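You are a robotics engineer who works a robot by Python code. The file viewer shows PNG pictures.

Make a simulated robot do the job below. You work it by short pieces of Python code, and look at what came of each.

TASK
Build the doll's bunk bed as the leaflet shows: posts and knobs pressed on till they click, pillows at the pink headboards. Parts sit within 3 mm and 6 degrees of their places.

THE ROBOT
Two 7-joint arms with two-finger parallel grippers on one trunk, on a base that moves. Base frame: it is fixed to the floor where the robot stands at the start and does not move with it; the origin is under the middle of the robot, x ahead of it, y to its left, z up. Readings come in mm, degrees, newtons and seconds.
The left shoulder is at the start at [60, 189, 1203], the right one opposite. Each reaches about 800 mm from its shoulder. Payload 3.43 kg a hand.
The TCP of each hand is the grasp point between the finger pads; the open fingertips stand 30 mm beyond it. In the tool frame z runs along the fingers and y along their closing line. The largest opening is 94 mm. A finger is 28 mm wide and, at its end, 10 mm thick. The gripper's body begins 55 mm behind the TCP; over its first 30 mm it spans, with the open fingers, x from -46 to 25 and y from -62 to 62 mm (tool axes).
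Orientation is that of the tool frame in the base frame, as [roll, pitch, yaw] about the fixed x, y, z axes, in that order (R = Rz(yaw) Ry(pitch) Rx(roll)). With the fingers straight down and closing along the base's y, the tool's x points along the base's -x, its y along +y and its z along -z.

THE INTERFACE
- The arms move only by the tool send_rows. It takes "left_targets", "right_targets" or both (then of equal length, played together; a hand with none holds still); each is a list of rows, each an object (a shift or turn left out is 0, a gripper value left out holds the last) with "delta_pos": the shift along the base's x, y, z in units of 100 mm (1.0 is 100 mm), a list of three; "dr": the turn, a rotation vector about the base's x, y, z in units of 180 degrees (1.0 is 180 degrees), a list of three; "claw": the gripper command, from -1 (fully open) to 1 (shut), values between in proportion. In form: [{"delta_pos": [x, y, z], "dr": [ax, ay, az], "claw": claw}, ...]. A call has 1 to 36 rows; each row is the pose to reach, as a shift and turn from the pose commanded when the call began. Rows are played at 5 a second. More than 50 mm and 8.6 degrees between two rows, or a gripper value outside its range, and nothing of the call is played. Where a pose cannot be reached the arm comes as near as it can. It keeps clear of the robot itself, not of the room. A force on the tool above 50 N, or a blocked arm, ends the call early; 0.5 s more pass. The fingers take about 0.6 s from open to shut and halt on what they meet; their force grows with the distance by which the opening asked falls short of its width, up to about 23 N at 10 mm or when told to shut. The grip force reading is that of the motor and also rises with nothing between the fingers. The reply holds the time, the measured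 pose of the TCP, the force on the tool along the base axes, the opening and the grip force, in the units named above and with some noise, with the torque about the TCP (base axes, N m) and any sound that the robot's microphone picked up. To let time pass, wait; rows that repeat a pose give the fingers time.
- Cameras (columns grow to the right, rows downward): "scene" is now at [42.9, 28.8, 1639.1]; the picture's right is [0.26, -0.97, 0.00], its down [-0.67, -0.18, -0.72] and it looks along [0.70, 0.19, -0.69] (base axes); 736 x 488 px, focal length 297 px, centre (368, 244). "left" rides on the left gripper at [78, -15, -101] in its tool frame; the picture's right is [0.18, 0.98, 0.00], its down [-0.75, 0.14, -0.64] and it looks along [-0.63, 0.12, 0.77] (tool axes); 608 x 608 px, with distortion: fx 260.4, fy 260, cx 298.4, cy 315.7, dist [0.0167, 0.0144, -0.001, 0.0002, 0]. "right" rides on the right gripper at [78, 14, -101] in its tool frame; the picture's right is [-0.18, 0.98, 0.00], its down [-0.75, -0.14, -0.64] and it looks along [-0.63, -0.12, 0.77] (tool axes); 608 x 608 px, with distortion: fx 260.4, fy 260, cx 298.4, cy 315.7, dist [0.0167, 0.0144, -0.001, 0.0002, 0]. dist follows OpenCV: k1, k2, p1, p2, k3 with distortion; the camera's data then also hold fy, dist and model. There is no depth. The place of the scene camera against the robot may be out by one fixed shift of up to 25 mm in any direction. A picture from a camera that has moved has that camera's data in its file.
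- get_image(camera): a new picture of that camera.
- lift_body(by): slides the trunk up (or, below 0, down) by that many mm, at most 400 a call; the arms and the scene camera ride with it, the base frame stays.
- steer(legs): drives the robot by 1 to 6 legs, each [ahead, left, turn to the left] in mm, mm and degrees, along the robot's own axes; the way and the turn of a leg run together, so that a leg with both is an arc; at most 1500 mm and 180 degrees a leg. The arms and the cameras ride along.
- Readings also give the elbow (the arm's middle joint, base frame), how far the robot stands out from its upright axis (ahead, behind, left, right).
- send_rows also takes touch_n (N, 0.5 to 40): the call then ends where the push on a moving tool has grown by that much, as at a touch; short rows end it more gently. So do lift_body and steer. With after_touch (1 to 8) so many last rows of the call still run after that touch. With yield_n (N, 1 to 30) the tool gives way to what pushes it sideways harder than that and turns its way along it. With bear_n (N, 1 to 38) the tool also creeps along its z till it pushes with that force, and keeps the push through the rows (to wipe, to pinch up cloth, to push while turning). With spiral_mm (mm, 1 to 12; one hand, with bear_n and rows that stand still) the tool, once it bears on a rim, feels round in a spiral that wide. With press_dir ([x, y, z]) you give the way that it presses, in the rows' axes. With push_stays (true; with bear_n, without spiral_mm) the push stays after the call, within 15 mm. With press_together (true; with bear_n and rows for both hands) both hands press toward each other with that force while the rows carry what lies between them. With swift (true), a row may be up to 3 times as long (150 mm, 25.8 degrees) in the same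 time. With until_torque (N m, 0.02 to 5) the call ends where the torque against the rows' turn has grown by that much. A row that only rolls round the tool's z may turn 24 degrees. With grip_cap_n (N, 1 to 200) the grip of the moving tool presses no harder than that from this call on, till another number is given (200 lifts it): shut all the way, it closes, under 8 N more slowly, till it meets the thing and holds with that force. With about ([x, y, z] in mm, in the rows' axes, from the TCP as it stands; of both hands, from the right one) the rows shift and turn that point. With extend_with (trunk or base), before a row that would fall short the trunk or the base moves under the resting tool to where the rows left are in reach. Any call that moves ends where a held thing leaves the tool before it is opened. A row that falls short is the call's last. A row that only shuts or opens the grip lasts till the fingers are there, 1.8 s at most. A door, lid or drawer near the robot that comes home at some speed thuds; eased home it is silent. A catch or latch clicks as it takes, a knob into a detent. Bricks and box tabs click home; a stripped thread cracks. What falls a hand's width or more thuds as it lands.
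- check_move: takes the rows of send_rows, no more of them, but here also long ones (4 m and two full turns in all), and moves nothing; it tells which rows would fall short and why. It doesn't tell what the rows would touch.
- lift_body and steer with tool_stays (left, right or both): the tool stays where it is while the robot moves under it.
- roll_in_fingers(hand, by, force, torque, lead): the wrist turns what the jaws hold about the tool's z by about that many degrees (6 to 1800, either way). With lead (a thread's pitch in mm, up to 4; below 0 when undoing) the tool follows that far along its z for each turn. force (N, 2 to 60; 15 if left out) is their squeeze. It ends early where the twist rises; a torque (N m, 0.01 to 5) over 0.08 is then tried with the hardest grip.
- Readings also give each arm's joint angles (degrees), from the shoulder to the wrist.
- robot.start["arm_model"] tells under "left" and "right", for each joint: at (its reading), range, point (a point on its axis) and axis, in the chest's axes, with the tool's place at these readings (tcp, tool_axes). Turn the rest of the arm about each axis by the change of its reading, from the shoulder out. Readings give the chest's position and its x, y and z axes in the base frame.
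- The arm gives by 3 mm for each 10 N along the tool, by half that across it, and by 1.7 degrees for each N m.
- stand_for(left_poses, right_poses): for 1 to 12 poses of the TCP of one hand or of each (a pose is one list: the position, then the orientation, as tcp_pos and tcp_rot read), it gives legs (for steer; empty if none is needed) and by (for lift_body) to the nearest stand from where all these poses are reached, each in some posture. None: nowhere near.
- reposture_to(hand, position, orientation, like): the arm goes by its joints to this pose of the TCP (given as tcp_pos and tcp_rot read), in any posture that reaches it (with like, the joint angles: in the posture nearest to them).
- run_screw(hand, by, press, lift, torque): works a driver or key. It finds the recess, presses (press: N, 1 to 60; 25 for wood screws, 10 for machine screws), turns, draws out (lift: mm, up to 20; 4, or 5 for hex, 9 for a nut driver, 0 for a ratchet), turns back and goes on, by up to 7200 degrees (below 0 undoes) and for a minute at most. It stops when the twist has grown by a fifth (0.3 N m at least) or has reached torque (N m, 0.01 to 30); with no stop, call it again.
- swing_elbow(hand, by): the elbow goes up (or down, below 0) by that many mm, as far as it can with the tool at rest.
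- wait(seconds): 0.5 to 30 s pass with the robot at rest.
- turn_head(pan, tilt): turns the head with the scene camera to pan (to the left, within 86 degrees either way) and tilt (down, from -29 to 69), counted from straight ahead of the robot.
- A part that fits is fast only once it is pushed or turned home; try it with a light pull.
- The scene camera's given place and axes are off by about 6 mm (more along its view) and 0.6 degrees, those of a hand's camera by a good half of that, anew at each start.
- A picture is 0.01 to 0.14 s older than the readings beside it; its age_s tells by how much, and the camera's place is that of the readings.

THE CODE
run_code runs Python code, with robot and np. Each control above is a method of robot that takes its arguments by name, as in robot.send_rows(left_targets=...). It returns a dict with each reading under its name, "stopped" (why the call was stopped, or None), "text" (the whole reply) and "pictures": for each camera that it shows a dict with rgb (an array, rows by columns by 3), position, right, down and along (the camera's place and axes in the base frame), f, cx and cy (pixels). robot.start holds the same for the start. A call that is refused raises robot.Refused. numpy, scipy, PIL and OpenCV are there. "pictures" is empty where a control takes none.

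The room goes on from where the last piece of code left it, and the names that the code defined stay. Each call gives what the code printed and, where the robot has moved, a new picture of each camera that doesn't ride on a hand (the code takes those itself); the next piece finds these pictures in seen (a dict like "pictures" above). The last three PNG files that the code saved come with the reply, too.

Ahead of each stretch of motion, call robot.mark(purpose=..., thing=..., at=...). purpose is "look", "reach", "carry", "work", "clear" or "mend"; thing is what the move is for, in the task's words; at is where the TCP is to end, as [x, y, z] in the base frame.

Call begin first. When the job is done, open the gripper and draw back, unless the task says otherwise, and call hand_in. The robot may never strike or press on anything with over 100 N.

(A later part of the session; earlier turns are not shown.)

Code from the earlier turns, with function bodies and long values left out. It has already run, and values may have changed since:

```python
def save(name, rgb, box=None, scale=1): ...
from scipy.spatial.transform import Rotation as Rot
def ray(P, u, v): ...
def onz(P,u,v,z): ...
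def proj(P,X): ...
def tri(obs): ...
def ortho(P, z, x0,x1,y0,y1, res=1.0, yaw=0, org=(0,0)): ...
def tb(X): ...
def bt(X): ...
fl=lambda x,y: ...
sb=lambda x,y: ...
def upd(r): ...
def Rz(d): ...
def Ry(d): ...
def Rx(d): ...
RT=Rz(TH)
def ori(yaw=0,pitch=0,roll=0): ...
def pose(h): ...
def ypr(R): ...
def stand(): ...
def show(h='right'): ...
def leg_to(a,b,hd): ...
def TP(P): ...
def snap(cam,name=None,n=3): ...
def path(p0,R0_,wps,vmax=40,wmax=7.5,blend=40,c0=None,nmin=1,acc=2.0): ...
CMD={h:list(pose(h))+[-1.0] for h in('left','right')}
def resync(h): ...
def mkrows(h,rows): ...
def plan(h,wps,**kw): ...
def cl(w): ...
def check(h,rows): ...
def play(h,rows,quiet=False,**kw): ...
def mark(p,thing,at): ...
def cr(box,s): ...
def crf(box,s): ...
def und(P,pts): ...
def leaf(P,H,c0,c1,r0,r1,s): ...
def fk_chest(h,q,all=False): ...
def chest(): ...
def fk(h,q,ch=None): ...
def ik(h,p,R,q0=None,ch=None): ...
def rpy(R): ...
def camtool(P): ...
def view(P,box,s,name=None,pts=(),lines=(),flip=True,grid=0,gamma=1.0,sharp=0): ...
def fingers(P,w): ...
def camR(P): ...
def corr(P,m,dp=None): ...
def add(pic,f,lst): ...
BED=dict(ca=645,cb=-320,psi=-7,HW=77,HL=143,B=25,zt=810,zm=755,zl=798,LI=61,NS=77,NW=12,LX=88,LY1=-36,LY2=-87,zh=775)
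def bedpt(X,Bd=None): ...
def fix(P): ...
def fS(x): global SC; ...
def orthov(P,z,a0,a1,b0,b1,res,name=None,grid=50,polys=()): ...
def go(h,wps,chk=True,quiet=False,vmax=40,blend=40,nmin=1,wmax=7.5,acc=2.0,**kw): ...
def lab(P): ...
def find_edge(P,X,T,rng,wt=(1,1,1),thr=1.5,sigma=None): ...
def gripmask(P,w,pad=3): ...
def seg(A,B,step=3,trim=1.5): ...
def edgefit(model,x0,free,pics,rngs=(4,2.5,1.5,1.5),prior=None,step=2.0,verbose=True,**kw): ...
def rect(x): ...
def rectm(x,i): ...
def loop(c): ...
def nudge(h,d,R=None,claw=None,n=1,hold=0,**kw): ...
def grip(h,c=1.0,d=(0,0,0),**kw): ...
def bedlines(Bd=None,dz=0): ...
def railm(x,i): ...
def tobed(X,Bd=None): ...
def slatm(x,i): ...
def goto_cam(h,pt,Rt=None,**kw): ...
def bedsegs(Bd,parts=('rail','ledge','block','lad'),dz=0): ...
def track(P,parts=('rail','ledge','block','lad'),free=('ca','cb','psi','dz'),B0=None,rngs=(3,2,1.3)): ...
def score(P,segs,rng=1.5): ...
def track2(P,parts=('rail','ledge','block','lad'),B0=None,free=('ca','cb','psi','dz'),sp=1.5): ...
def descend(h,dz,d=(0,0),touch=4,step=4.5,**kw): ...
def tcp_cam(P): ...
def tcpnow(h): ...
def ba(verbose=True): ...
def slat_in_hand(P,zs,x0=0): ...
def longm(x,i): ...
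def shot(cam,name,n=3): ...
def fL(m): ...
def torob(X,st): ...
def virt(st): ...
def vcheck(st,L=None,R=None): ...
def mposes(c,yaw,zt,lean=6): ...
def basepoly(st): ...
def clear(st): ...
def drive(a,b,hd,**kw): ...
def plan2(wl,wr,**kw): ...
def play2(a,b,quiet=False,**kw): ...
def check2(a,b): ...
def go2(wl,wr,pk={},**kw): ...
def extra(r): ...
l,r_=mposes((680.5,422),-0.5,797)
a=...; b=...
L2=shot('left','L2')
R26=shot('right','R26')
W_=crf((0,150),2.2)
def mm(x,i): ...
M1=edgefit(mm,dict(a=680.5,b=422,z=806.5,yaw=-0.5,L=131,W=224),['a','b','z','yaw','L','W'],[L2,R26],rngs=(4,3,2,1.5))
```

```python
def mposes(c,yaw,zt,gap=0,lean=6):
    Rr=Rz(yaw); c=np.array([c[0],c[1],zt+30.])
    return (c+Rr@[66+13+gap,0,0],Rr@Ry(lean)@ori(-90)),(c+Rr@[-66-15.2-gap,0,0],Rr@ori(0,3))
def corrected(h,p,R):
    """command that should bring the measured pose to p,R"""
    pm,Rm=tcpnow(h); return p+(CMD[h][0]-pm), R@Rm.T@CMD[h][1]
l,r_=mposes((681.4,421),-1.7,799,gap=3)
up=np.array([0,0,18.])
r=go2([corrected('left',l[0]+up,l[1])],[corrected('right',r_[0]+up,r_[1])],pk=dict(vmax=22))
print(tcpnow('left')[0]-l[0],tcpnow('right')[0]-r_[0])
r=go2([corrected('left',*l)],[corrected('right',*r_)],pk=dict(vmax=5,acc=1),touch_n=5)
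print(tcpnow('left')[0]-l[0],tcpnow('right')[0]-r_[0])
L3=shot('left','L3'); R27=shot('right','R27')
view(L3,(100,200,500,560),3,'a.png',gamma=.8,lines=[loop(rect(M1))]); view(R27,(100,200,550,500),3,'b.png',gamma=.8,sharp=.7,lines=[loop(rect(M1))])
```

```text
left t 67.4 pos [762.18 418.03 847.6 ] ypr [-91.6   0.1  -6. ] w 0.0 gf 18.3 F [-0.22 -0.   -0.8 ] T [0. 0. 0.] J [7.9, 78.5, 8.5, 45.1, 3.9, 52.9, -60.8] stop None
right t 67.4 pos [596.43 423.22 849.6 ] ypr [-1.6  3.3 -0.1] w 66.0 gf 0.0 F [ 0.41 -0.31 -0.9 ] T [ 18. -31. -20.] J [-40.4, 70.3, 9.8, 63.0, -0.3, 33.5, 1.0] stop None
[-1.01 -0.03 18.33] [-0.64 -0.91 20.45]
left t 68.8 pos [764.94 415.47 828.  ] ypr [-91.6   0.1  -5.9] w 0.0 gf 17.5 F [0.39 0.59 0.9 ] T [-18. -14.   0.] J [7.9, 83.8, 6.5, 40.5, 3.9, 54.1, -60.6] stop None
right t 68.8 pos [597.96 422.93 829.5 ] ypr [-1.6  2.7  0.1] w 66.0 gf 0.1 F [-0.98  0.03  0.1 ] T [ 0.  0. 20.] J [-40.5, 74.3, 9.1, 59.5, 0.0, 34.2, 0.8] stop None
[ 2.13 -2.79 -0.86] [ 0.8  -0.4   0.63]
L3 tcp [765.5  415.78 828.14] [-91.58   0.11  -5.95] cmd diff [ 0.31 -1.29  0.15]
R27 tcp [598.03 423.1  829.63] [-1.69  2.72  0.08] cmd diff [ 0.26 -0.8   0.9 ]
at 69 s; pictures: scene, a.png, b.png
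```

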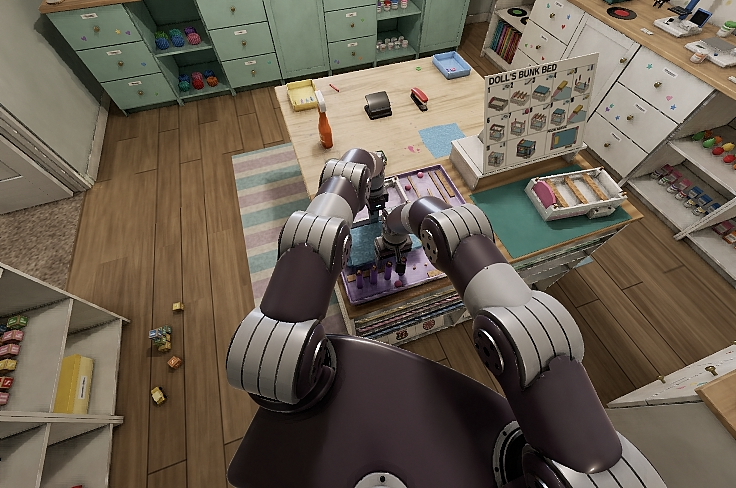

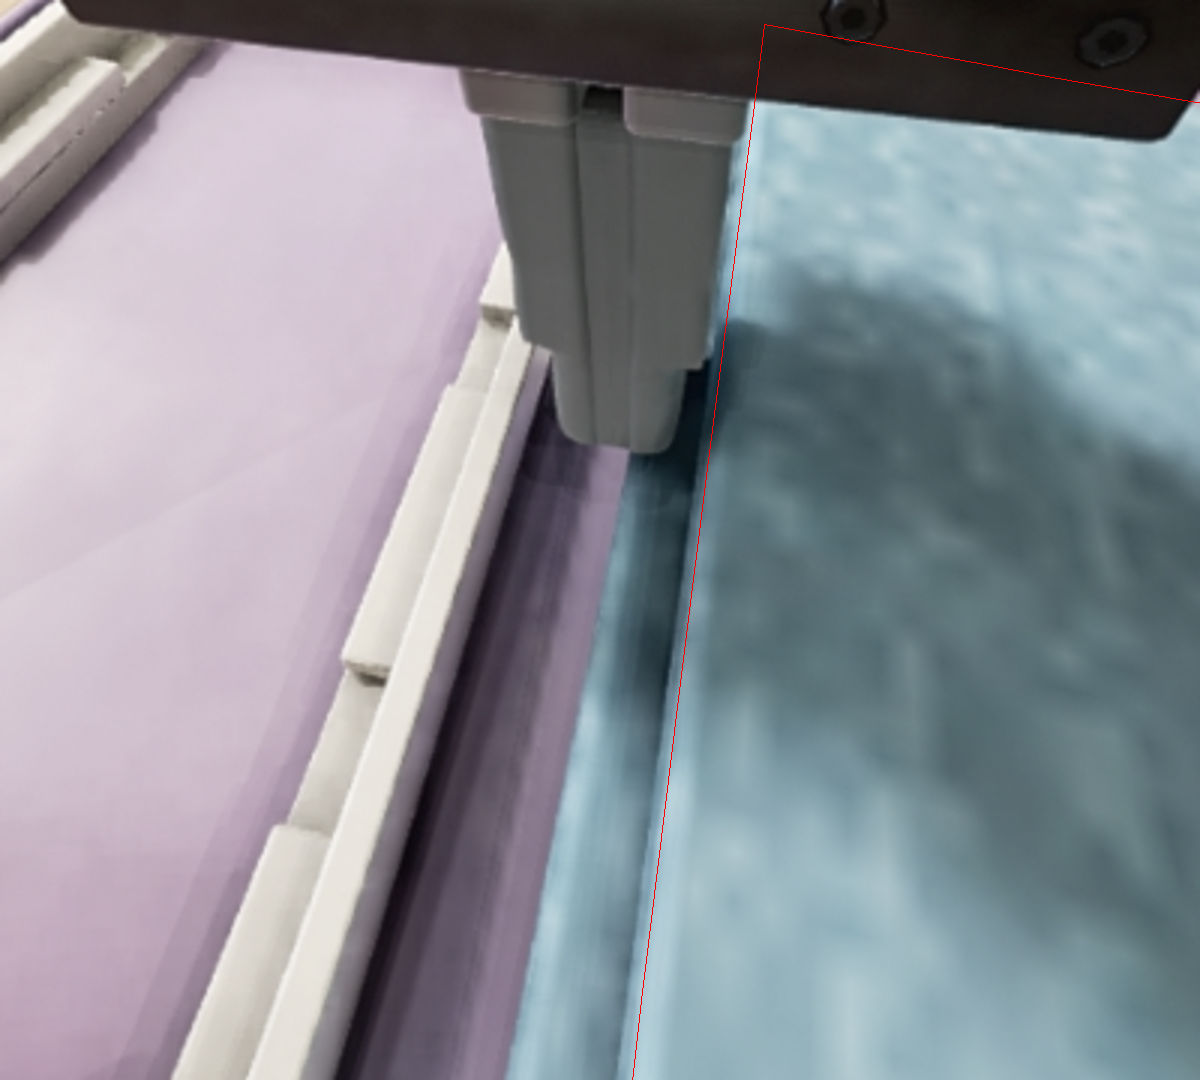

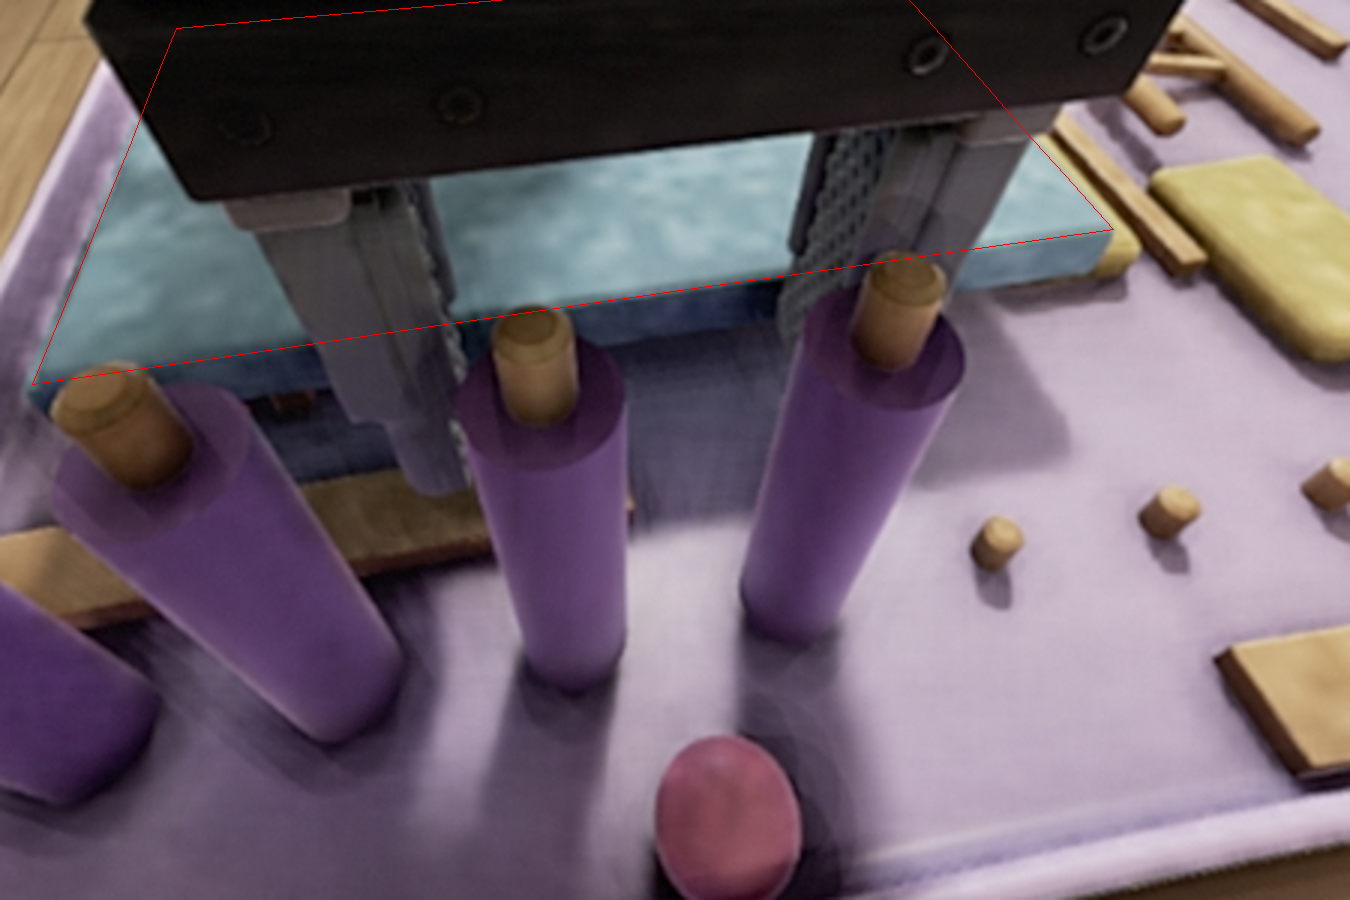

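```python
mark('work','mattress',CMD['right'][0]+[3,0,0])
a=[(CMD['left'][0]+[-4,2.5,0.5],CMD['left'][1],1.0)]; b=[(CMD['right'][0]+[1.5,0,-0.3],CMD['right'][1],CMD['right'][2])]
r=play2(a,b,quiet=True)
def carry2(wps,F=8,mid=None,pk={},hold=0,chk=True,**kw):
    """wps: (shift, yaw) of the middle point from where it is"""
    rows=path(np.zeros(3),np.eye(3),[(np.array(d,float),Rz(y)) for d,y in wps],c0=0,**pk)
    rows+=[rows[-1]]*hold
    pl,pr=pose('left')[0],pose('right')[0]; ab=(pl-pr)/2 if mid is None else mid-pr
    def mk(h): return [dict(delta_pos=[float(x) for x in RT@p/100],dr=[float(x) for x in RT@Rot.from_matrix(R).as_rotvec()/np.pi],claw=float(CMD[h][2])) for p,R,c in rows]
    if chk:
        c=pr+ab; f=lambda h:[(c+p+R@(CMD[h][0]-c),R@CMD[h][1],CMD[h][2]) for p,R,_ in rows]
        t=check2(f('left'),f('right'))
        if 'every row is in reach' not in t: raise RuntimeError(t)
    r=upd(robot.send_rows(left_targets=mk('left'),right_targets=mk('right'),bear_n=F,press_together=True,about=[float(x) for x in RT@ab],**kw))
    for h in CMD: resync(h); show(h)
    extra(r); return r
r=carry2([((0,0,0),0)],hold=3,chk=False)
```

```text
left t 70.4 pos [758.72 419.14 829.9 ] ypr [-91.7   0.2  -5.2] w 0.0 gf 17.9 F [ 8.1  -0.01 -0.8 ] T [  16. -197.   10.] J [7.8, 79.9, 9.3, 44.8, 3.8, 50.3, -60.6] stop None
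right t 70.4 pos [600.39 424.98 828.3 ] ypr [-1.8  2.1  0.1] w 66.0 gf 0.0 F [-8.13 -0.75  0.3 ] T [  9. 273.  10.] J [-40.6, 75.8, 8.2, 57.6, 0.0, 36.2, 1.0] stop None
at 70 s; pictures: scene
```

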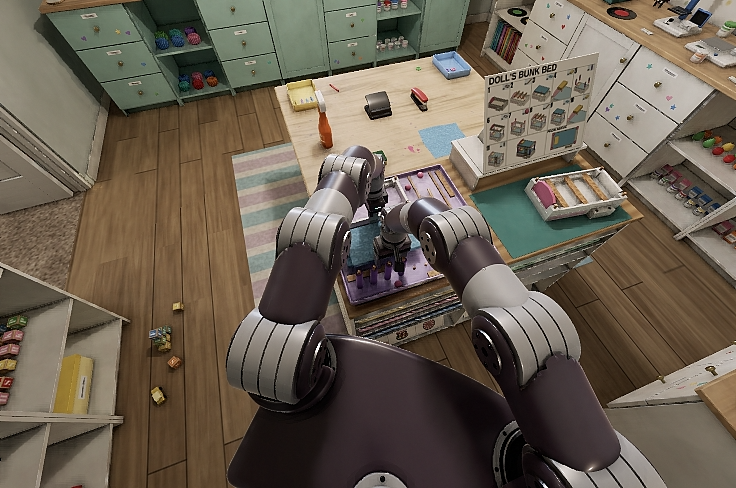

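```python
mark('carry','mattress',bedpt([-81,0,850]))
r=carry2([((0,0,30),0)],pk=dict(vmax=10),hold=1)
L4=shot('left','L4'); R28=shot('right','R28')
M=dict(M1,z=M1['z']+30)
view(L4,(100,200,608,608),2.4,'a.png',gamma=.8,lines=[loop(rect(M))]); view(R28,(60,200,550,500),2.8,'b.png',gamma=.8,sharp=.7,lines=[loop(rect(M))])
```

```text
left t 72.0 pos [757.78 418.81 859.5 ] ypr [-91.7   0.2  -5.1] w 0.0 gf 17.9 F [ 8.78 -0.9  -0.7 ] T [  35. -250.  -20.] J [7.7, 73.9, 10.6, 49.1, 3.7, 50.5, -60.5] stop None
right t 72.0 pos [600.09 423.9  857.9 ] ypr [-1.5  1.9 -0. ] w 66.0 gf 0.0 F [-8.41  0.05 -0.4 ] T [ 14. 260. -20.] J [-40.6, 70.8, 8.7, 61.2, 0.0, 37.3, 0.9] stop None
L4 tcp [758.06 419.48 859.55] [-91.63   0.21  -5.16] cmd diff [0.28 0.67 0.05]
R28 tcp [599.94 424.28 857.72] [-1.56  1.93  0.03] cmd diff [-0.15  0.38 -0.18]
at 72 s; pictures: scene, a.png, b.png
```

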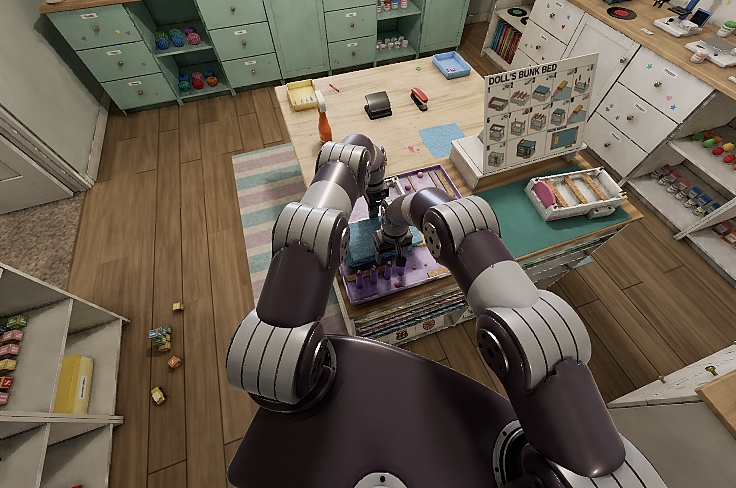

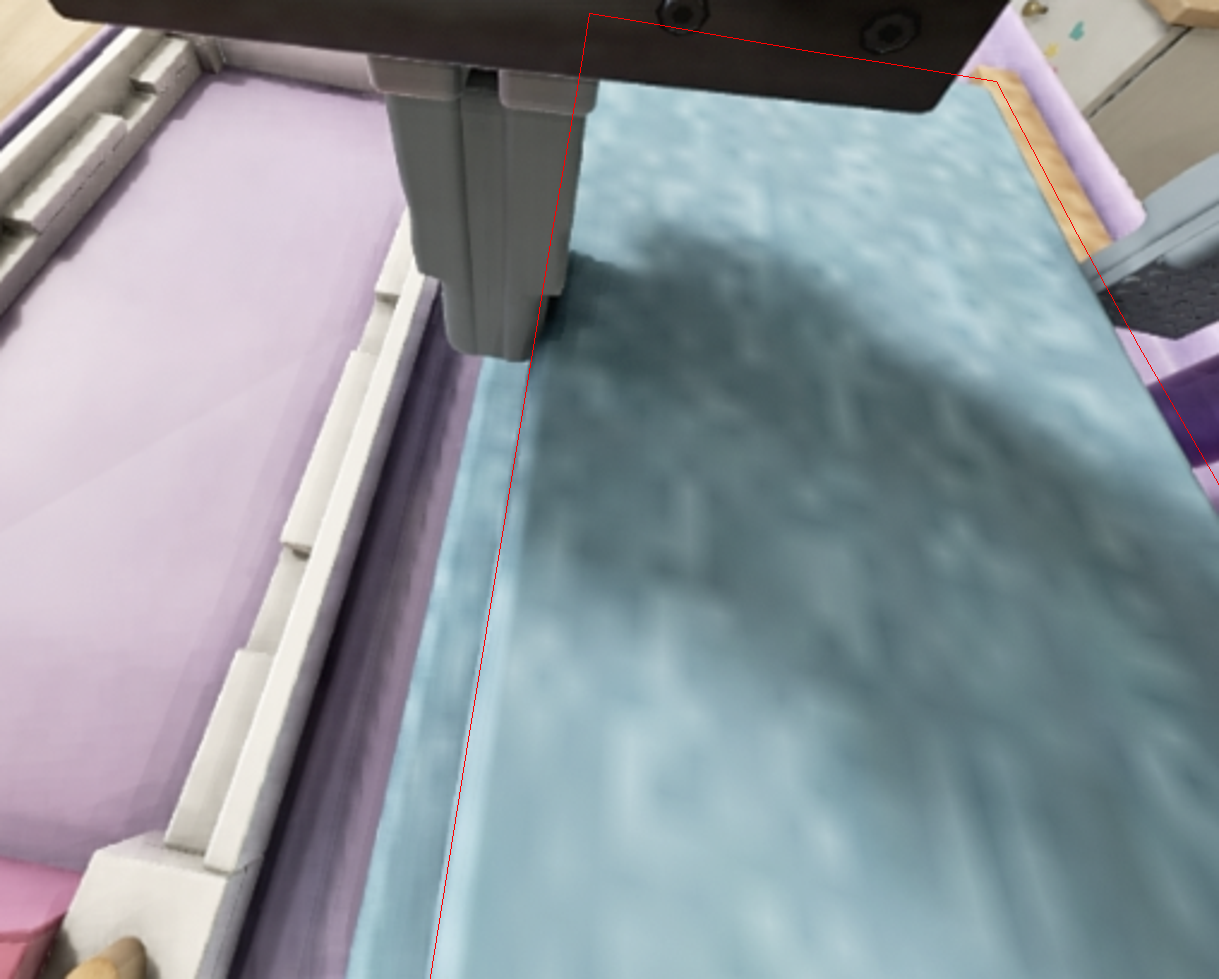

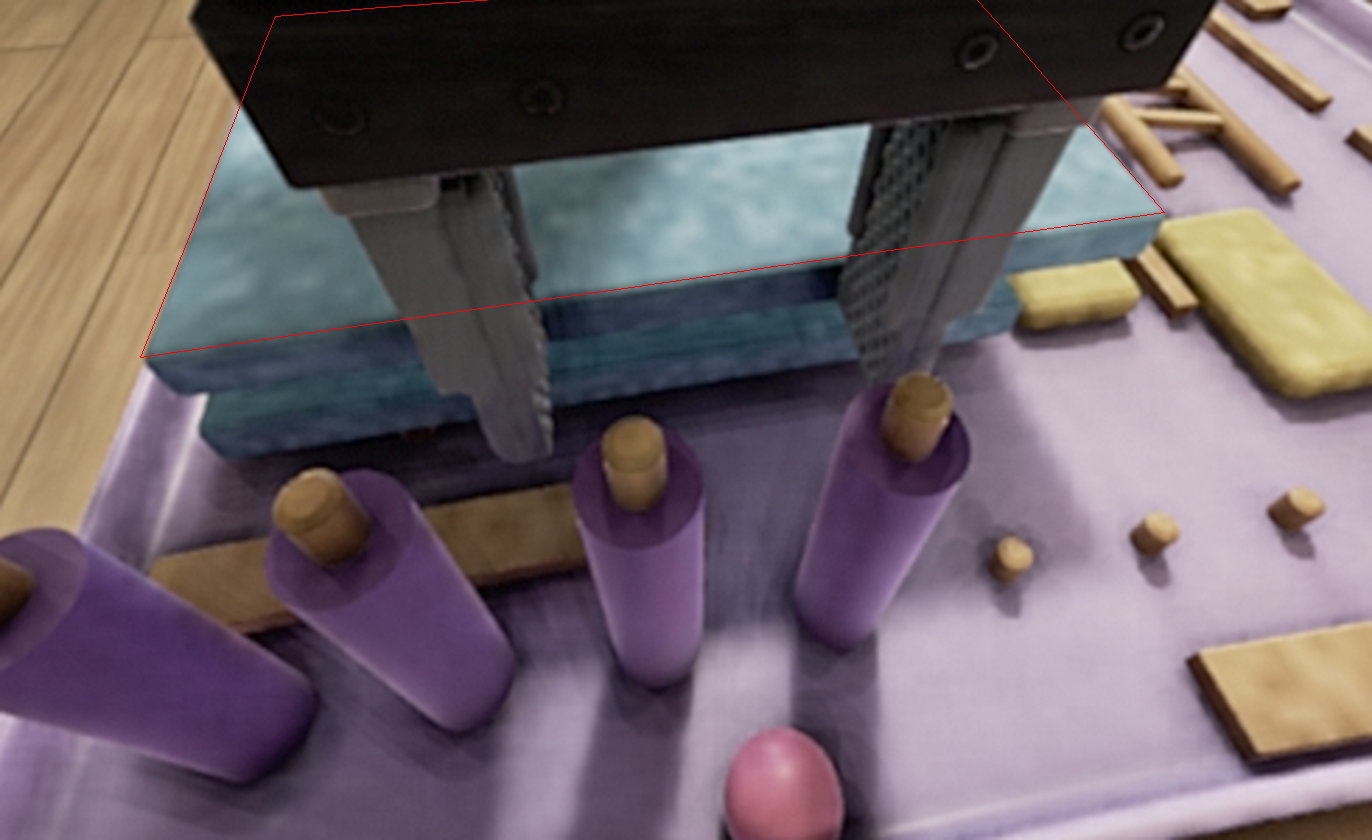

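```python
r=carry2([((-3,2,42),0),((-24,16,62),2.3)],pk=dict(vmax=20,blend=15))
r=drive(152,130,-50); show('left'); show('right')
```

```text
left t 73.6 pos [734.36 438.63 921.6 ] ypr [-89.2   0.3  -5.1] w 0.0 gf 18.1 F [ 6.77  1.62 -0.1 ] T [ -16. -148.  -20.] J [8.1, 56.9, 16.2, 64.4, 4.2, 46.7, -59.1] stop None
right t 73.6 pos [576.96 436.48 920.6 ] ypr [0.8 2.6 0.2] w 66.0 gf 0.1 F [-6.79 -0.73  0.3 ] T [ 28. 197. -30.] J [-41.9, 56.1, 12.0, 74.4, 0.4, 34.8, -0.4] stop None
stand [146.27 126.59 -49.6 ] t 90.2 None
left t 90.2 pos [ 689.51 -130.97  921.4 ] ypr [-97.8   0.1  -5.4] w 0.0 gf 18.1 F [ 6.86 -1.42  0.1 ] T [  16. -197.   10.] J [8.1, 56.9, 16.1, 64.3, 4.1, 46.9, -59.1] stop None
right t 90.2 pos [ 531.44 -109.83  919.9 ] ypr [-7.8  2.5  0. ] w 66.1 gf 0.3 F [-6.    0.22  0.4 ] T [ 24. 211.  10.] J [-42.0, 56.2, 11.9, 74.2, 0.1, 35.2, -0.1] stop None
at 90 s; pictures: scene
```

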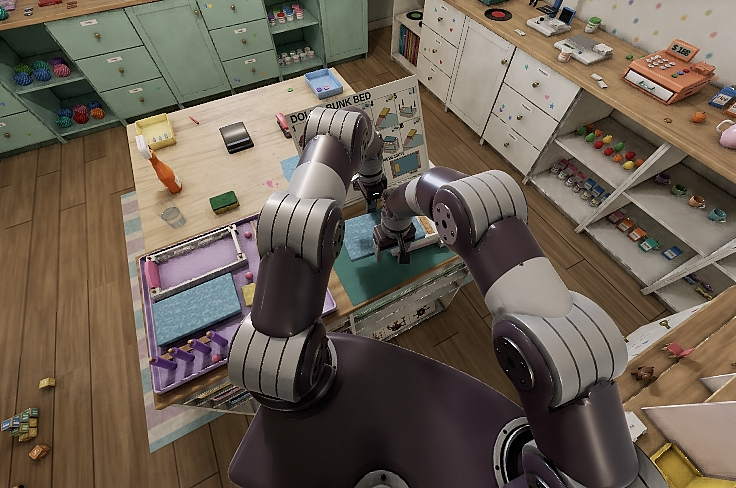

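```python
r=drive(172,-54,-50); show('left'); show('right')
L5=shot('left','L5'); R29=shot('right','R29')
view(L5,(0,200,608,608),2.3,'a.png',gamma=.8,lines=bedlines()); view(R29,(0,200,608,608),2.3,'b.png',gamma=.8,sharp=.7,lines=bedlines())
```

```text
stand [164.29 -53.65 -50.6 ] t 97.0 None
left t 97.0 pos [ 705.13 -315.05  921.6 ] ypr [-98.4   0.1  -5.2] w 0.0 gf 18.5 F [ 5.51 -0.77  0.4 ] T [ -20. -179.   50.] J [8.1, 56.9, 16.2, 64.4, 4.1, 46.9, -59.1] stop None
right t 97.0 pos [ 547.61 -291.85  921.  ] ypr [-8.3  2.4  0.1] w 66.1 gf 0.3 F [-5.83  0.81 -0.9 ] T [ -3. 179. -10.] J [-42.0, 56.2, 11.9, 74.2, 0.0, 35.2, 0.0] stop None
L5 tcp [ 705.05 -314.96  921.9 ] [-98.43   0.11  -5.28] cmd diff [-0.07  0.09  0.3 ]
R29 tcp [ 547.49 -291.96  920.74] [-8.37  2.39  0.08] cmd diff [-0.12 -0.12 -0.26]
at 97 s; pictures: scene, a.png, b.png
```

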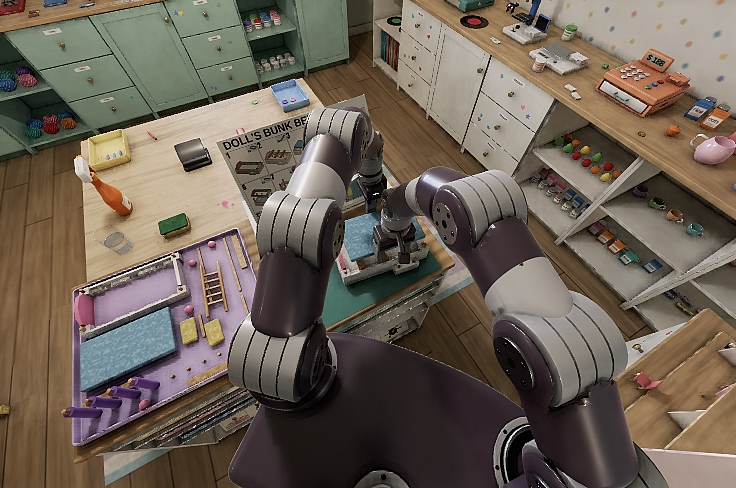

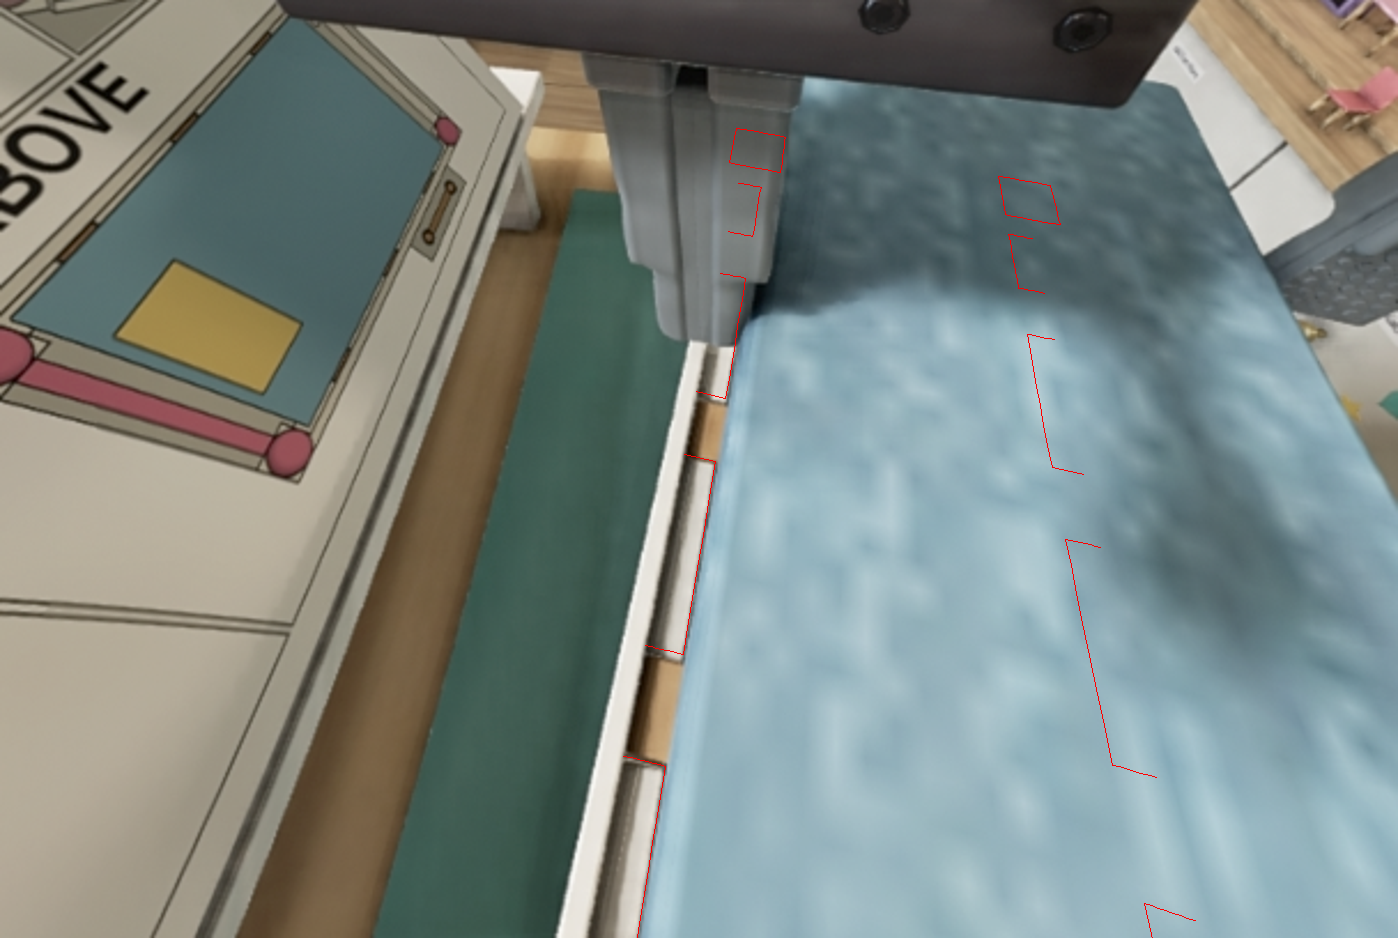

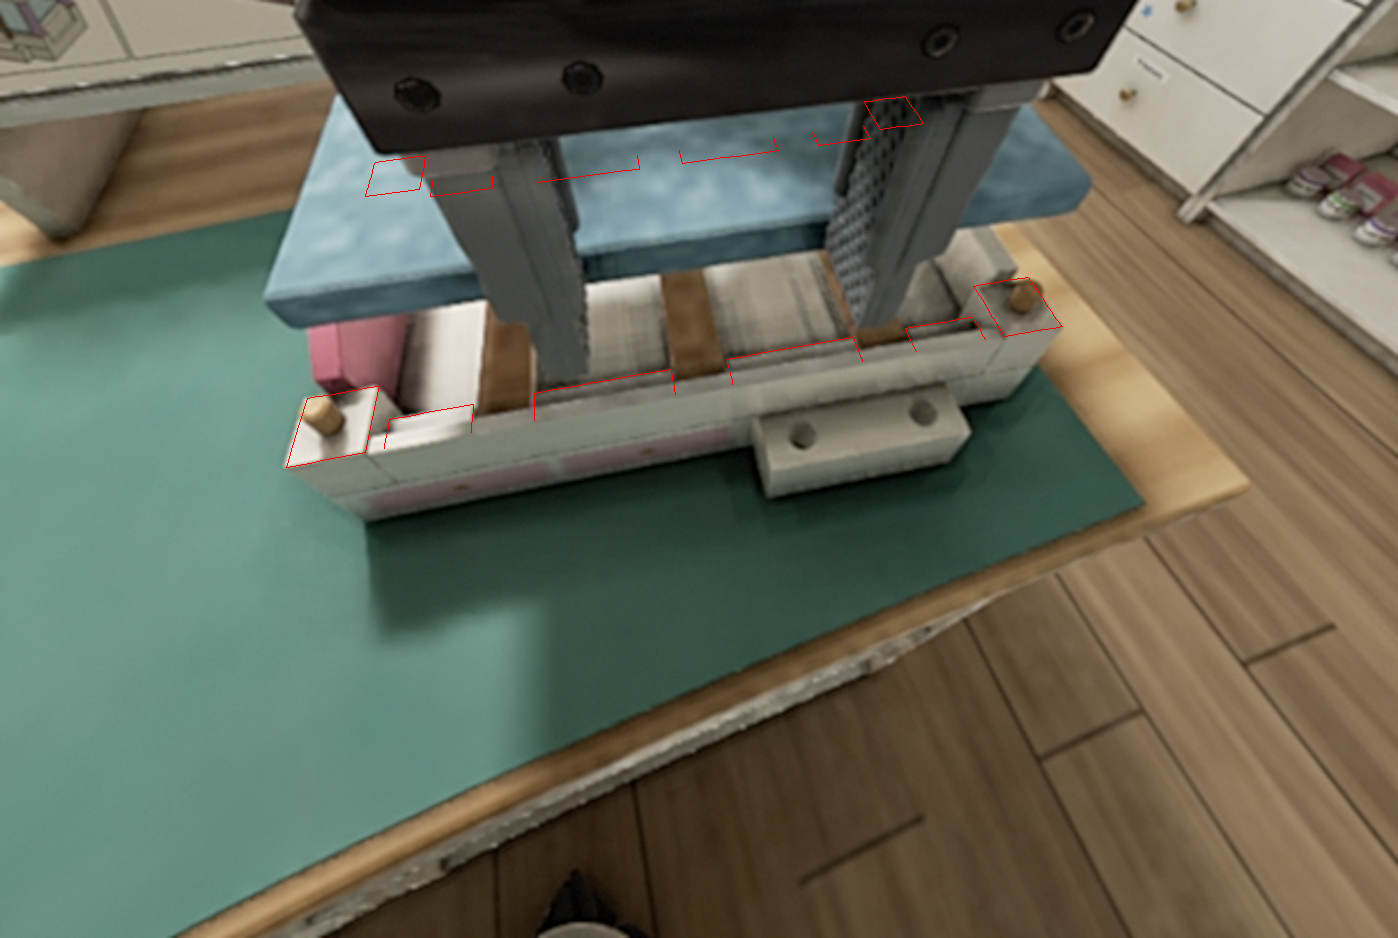

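```python
def mbox(x,i):
    c=rect(x); t=np.array([0,0,-x['T']])
    if i==0:  # right camera: near side
        return [(c[1],c[1]+(c[0]-c[1])*.7),(c[2],c[2]+(c[3]-c[2])*.3),(c[1],c[1]*.5+c[2]*.5),(c[1]*.5+c[2]*.5,c[2]),(c[1]+t,c[1]*.5+c[2]*.5+t),(c[1]*.5+c[2]*.5+t,c[2]+t)]
    return [(c[0]*.8+c[3]*.2,c[0]*.45+c[3]*.55),(c[1]*.5+c[2]*.5,c[2]),(c[2],c[2]+(c[3]-c[2])*.1)]
pl,pr=tcpnow('left')[0],tcpnow('right')[0]
c=pr+Rz(-8.3)@[81,-3,0]
Mh=edgefit(mbox,dict(a=c[0],b=c[1],z=900.5,yaw=-8.3,L=131,W=222,T=14),['a','b','z','yaw','W','T','L'],[R29,L5],rngs=(5,3,2,1.5),prior=dict(L=1,a=1))
print(tobed([Mh['a'],Mh['b'],Mh['z']]),Mh['yaw']-BED['psi'])
cc=rect(Mh); ln=[loop(cc),loop([p-[0,0,Mh['T']] for p in cc])]
view(R29,(100,220,500,440),3.5,'a.png',gamma=.8,sharp=.7,lines=ln); view(L5,(200,200,608,608),2.5,'b.png',gamma=.8,lines=ln)
```

```text
{'a': 628.26, 'b': -305.35, 'z': 901.32, 'yaw': -8.44, 'W': 221.0, 'T': 13.26, 'L': 134.07} n 79 med 0.15
[ -5.3   -3.22 901.32] -0.2819540336359836
at 97 s; pictures: a.png, b.png
```

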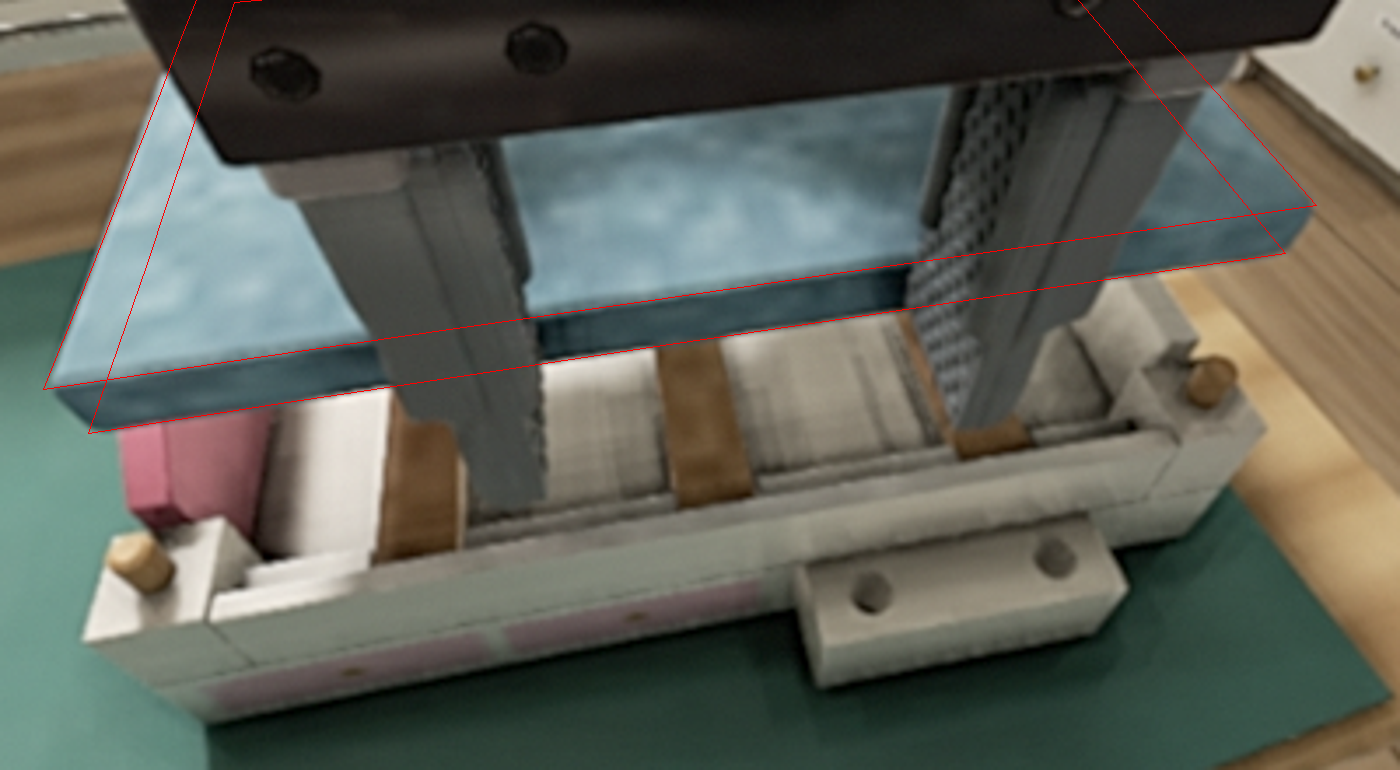

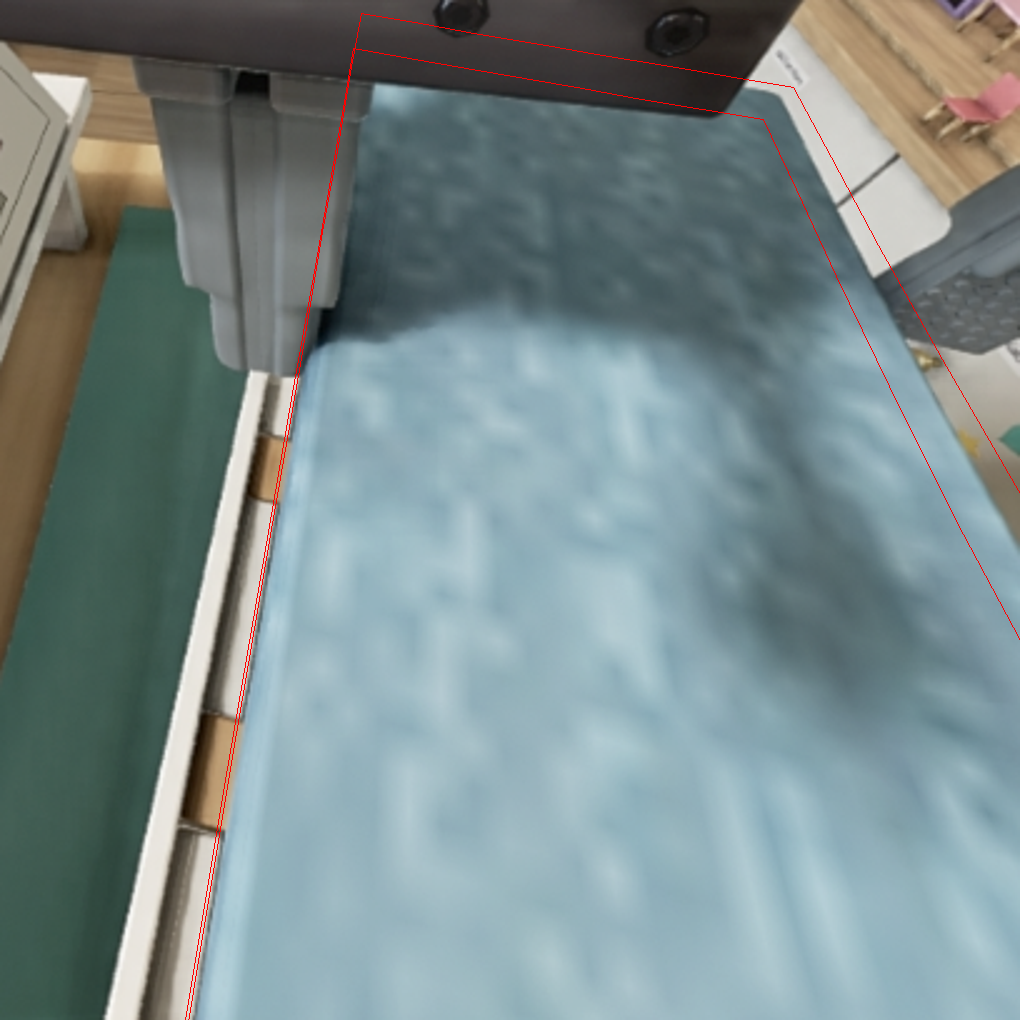

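```python
offM=np.array([Mh['a'],Mh['b'],Mh['z']])-(pl+pr)/2-Rz(-8.2)@[0.6,0,0]
def Mnow(): return tobed((tcpnow('left')[0]+tcpnow('right')[0])/2+offM)
e=Mnow(); d=Rz(-8.2)@np.array([-e[0],-e[1],0]); print(e)
r=carry2([(d+[0,0,-30],0.25),(d+[0,0,-64],0.25)],pk=dict(vmax=18,blend=15),hold=1)
print(Mnow())
R30=shot('right','R30'); L6=shot('left','L6')
c=bedpt(Mnow()); Mh2=dict(Mh,a=c[0],b=c[1],z=c[2],yaw=Mh['yaw']+.25,L=132)
view(R30,(60,220,560,480),2.8,'a.png',gamma=.8,sharp=.7,lines=[loop(rect(Mh2))]+bedlines()); view(L6,(150,200,450,608),2.5,'b.png',gamma=.8,lines=bedlines())
```

```text
[ -5.9   -3.22 901.32]
left t 98.6 pos [ 709.86 -314.44  859.4 ] ypr [-98.4   0.1  -5.2] w 0.0 gf 18.1 F [ 7.72 -1.72 -0.1 ] T [ -96. -176.   20.] J [8.8, 66.8, 16.1, 57.6, 4.4, 43.7, -60.1] stop None
right t 98.6 pos [ 554.29 -289.73  854.5 ] ypr [-8.4  2.2  0.2] w 66.1 gf 0.8 F [-6.01  1.12 -0.2 ] T [ 86. 203.  10.] J [-42.3, 66.6, 12.1, 66.5, 0.2, 32.4, 0.1] stop None
[ -0.22  -1.04 836.76]
R30 tcp [ 553.89 -290.21  854.62] [-8.4   2.18  0.18] cmd diff [-0.4  -0.48  0.12]
L6 tcp [ 710.52 -314.02  858.92] [-98.38   0.14  -5.26] cmd diff [ 0.66  0.43 -0.48]
at 99 s; pictures: scene, a.png, b.png
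```

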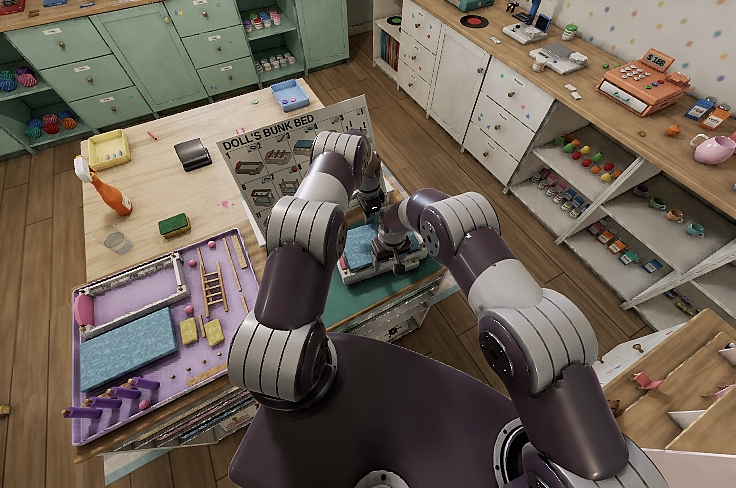

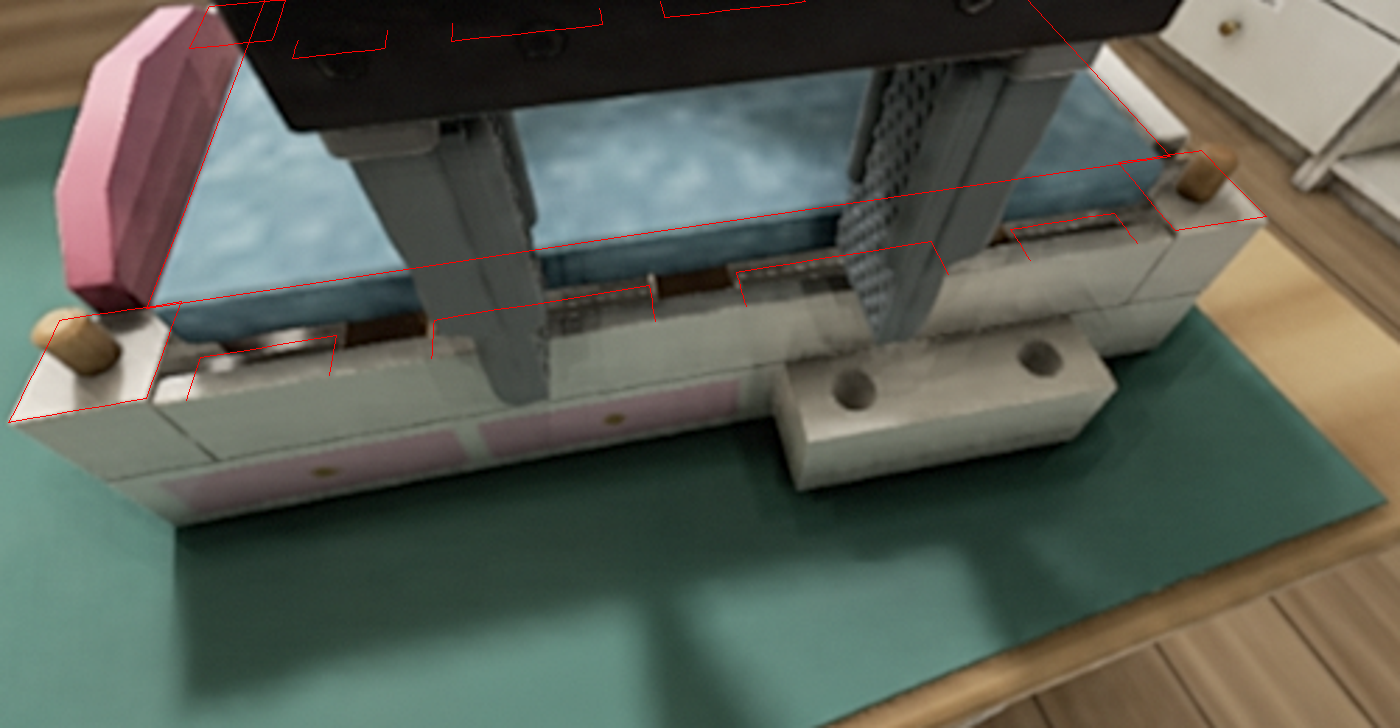

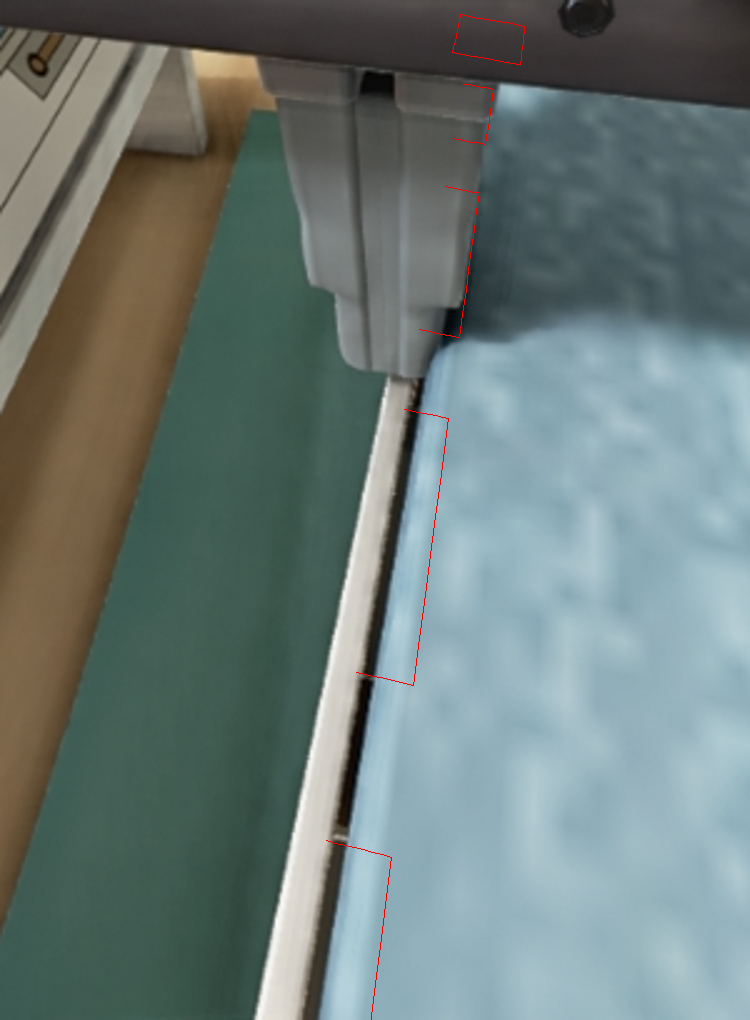

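```python
def carry2(wps,F=8,mid=None,pk={},hold=0,chk=True,**kw):
    rows=path(np.zeros(3),np.eye(3),[(np.array(d,float),Rz(y) if np.isscalar(y) else y) for d,y in wps],c0=0,**pk)
    rows+=[rows[-1]]*hold
    pl,pr=pose('left')[0],pose('right')[0]; ab=(pl-pr)/2 if mid is None else mid-pr
    def mk(h): return [dict(delta_pos=[float(x) for x in RT@p/100],dr=[float(x) for x in RT@Rot.from_matrix(R).as_rotvec()/np.pi],claw=float(CMD[h][2])) for p,R,c in rows]
    if chk:
        c=pr+ab; f=lambda h:[(c+p+R@(CMD[h][0]-c),R@CMD[h][1],CMD[h][2]) for p,R,_ in rows]
        t=check2(f('left'),f('right'))
        if 'every row is in reach' not in t: raise RuntimeError(t)
    r=upd(robot.send_rows(left_targets=mk('left'),right_targets=mk('right'),bear_n=F,press_together=True,about=[float(x) for x in RT@ab],**kw))
    for h in CMD: resync(h); show(h)
    extra(r); return r
r=carry2([(Rz(-8.2)@np.array([0.1,1.0,-7.5]),Rz(-8.2)@Ry(1.3)@Rz(8.2))],F=7,pk=dict(vmax=3,acc=1),hold=1)
print(Mnow())
```

```text
left t 99.8 pos [ 710.37 -312.91  850.2 ] ypr [-98.4   0.3  -6.7] w 0.0 gf 17.7 F [ 7.03 -0.61  1.  ] T [  12. -206.  -20.] J [9.2, 69.4, 15.2, 55.5, 5.3, 45.5, -61.2] stop None
right t 99.8 pos [ 554.6 -290.   850.1] ypr [-8.3  1.  -0. ] w 66.1 gf 0.0 F [-5.88  1.61 -0.3 ] T [ 51. 175.  10.] J [-42.5, 68.3, 11.4, 64.7, -0.1, 34.4, 0.4] stop None
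[  0.34  -0.14 830.19]
at 100 s; pictures: scene
```

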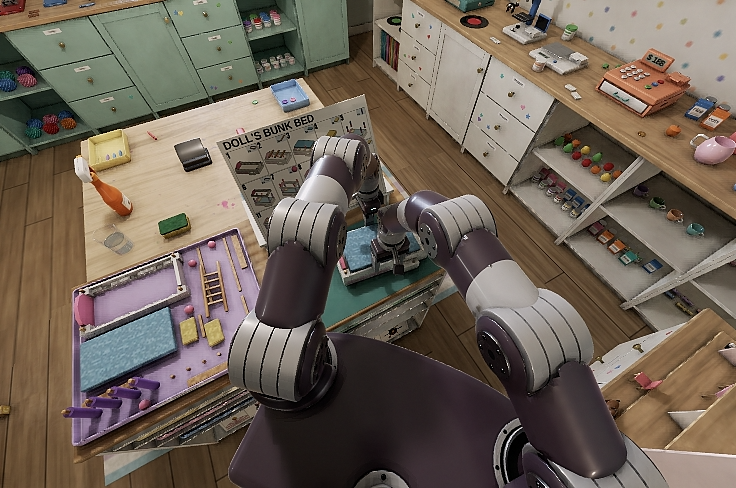

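```python
r=carry2([((0,0,-1.8),0)],F=6,pk=dict(vmax=3,acc=1))
mark('clear','mattress',CMD['right'][0]+[-5,0,0])
u=Rz(-8.2)@np.array([1.,0,0])
a=[(CMD['left'][0]+u*k,CMD['left'][1],1.0) for k in(2.5,5.5)]; b=[(CMD['right'][0]-u*k,CMD['right'][1],CMD['right'][2]) for k in(2.5,5.5)]
r=play2(a,b)
R31=shot('right','R31'); L7=shot('left','L7')
c=bedpt([0,0,821]); Mh2=dict(Mh,a=c[0],b=c[1],z=c[2],yaw=BED['psi'],L=132,W=222)
view(R31,(60,220,560,480),2.8,'a.png',gamma=.8,sharp=.7,lines=[loop(rect(Mh2))]+bedlines()); view(L7,(150,200,608,608),2.5,'b.png',gamma=.8,lines=[loop(rect(Mh2))]+bedlines())
```

```text
left t 100.3 pos [ 710.42 -313.05  850.1 ] ypr [-98.4   0.2  -6.7] w 0.0 gf 17.9 F [6.7  0.32 3.2 ] T [  74. -191.  -10.] J [9.2, 69.7, 15.0, 55.1, 5.3, 45.7, -61.1] stop None
right t 100.3 pos [ 554.56 -290.09  849.6 ] ypr [-8.2  1.1  0. ] w 66.1 gf 0.3 F [-7.6  -0.34  2.6 ] T [109. 158. -10.] J [-42.4, 68.7, 11.3, 64.4, -0.1, 34.5, 0.3] stop None
left t 101.1 pos [ 714.76 -313.25  849.  ] ypr [-98.3  -0.   -7.4] w 0.0 gf 18.0 F [-3.59  0.84  8.4 ] T [151.  83.  20.] J [9.6, 71.3, 13.9, 53.3, 5.4, 47.8, -61.4] stop None
right t 101.1 pos [ 551.5  -288.61  851.3 ] ypr [-8.2  1.7  0. ] w 66.0 gf 0.2 F [-0.45  0.22 -1.  ] T [18. -9. 30.] J [-42.5, 67.6, 12.0, 65.6, -0.1, 32.9, 0.4] stop None
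R31 tcp [ 551.29 -288.43  851.03] [-8.2   1.67  0.  ] cmd diff [2.17 0.88 1.43]
L7 tcp [ 714.66 -312.87  848.66] [-98.37   0.05  -7.45] cmd diff [-1.21  0.96 -1.44]
at 101 s; pictures: scene, a.png, b.png
```

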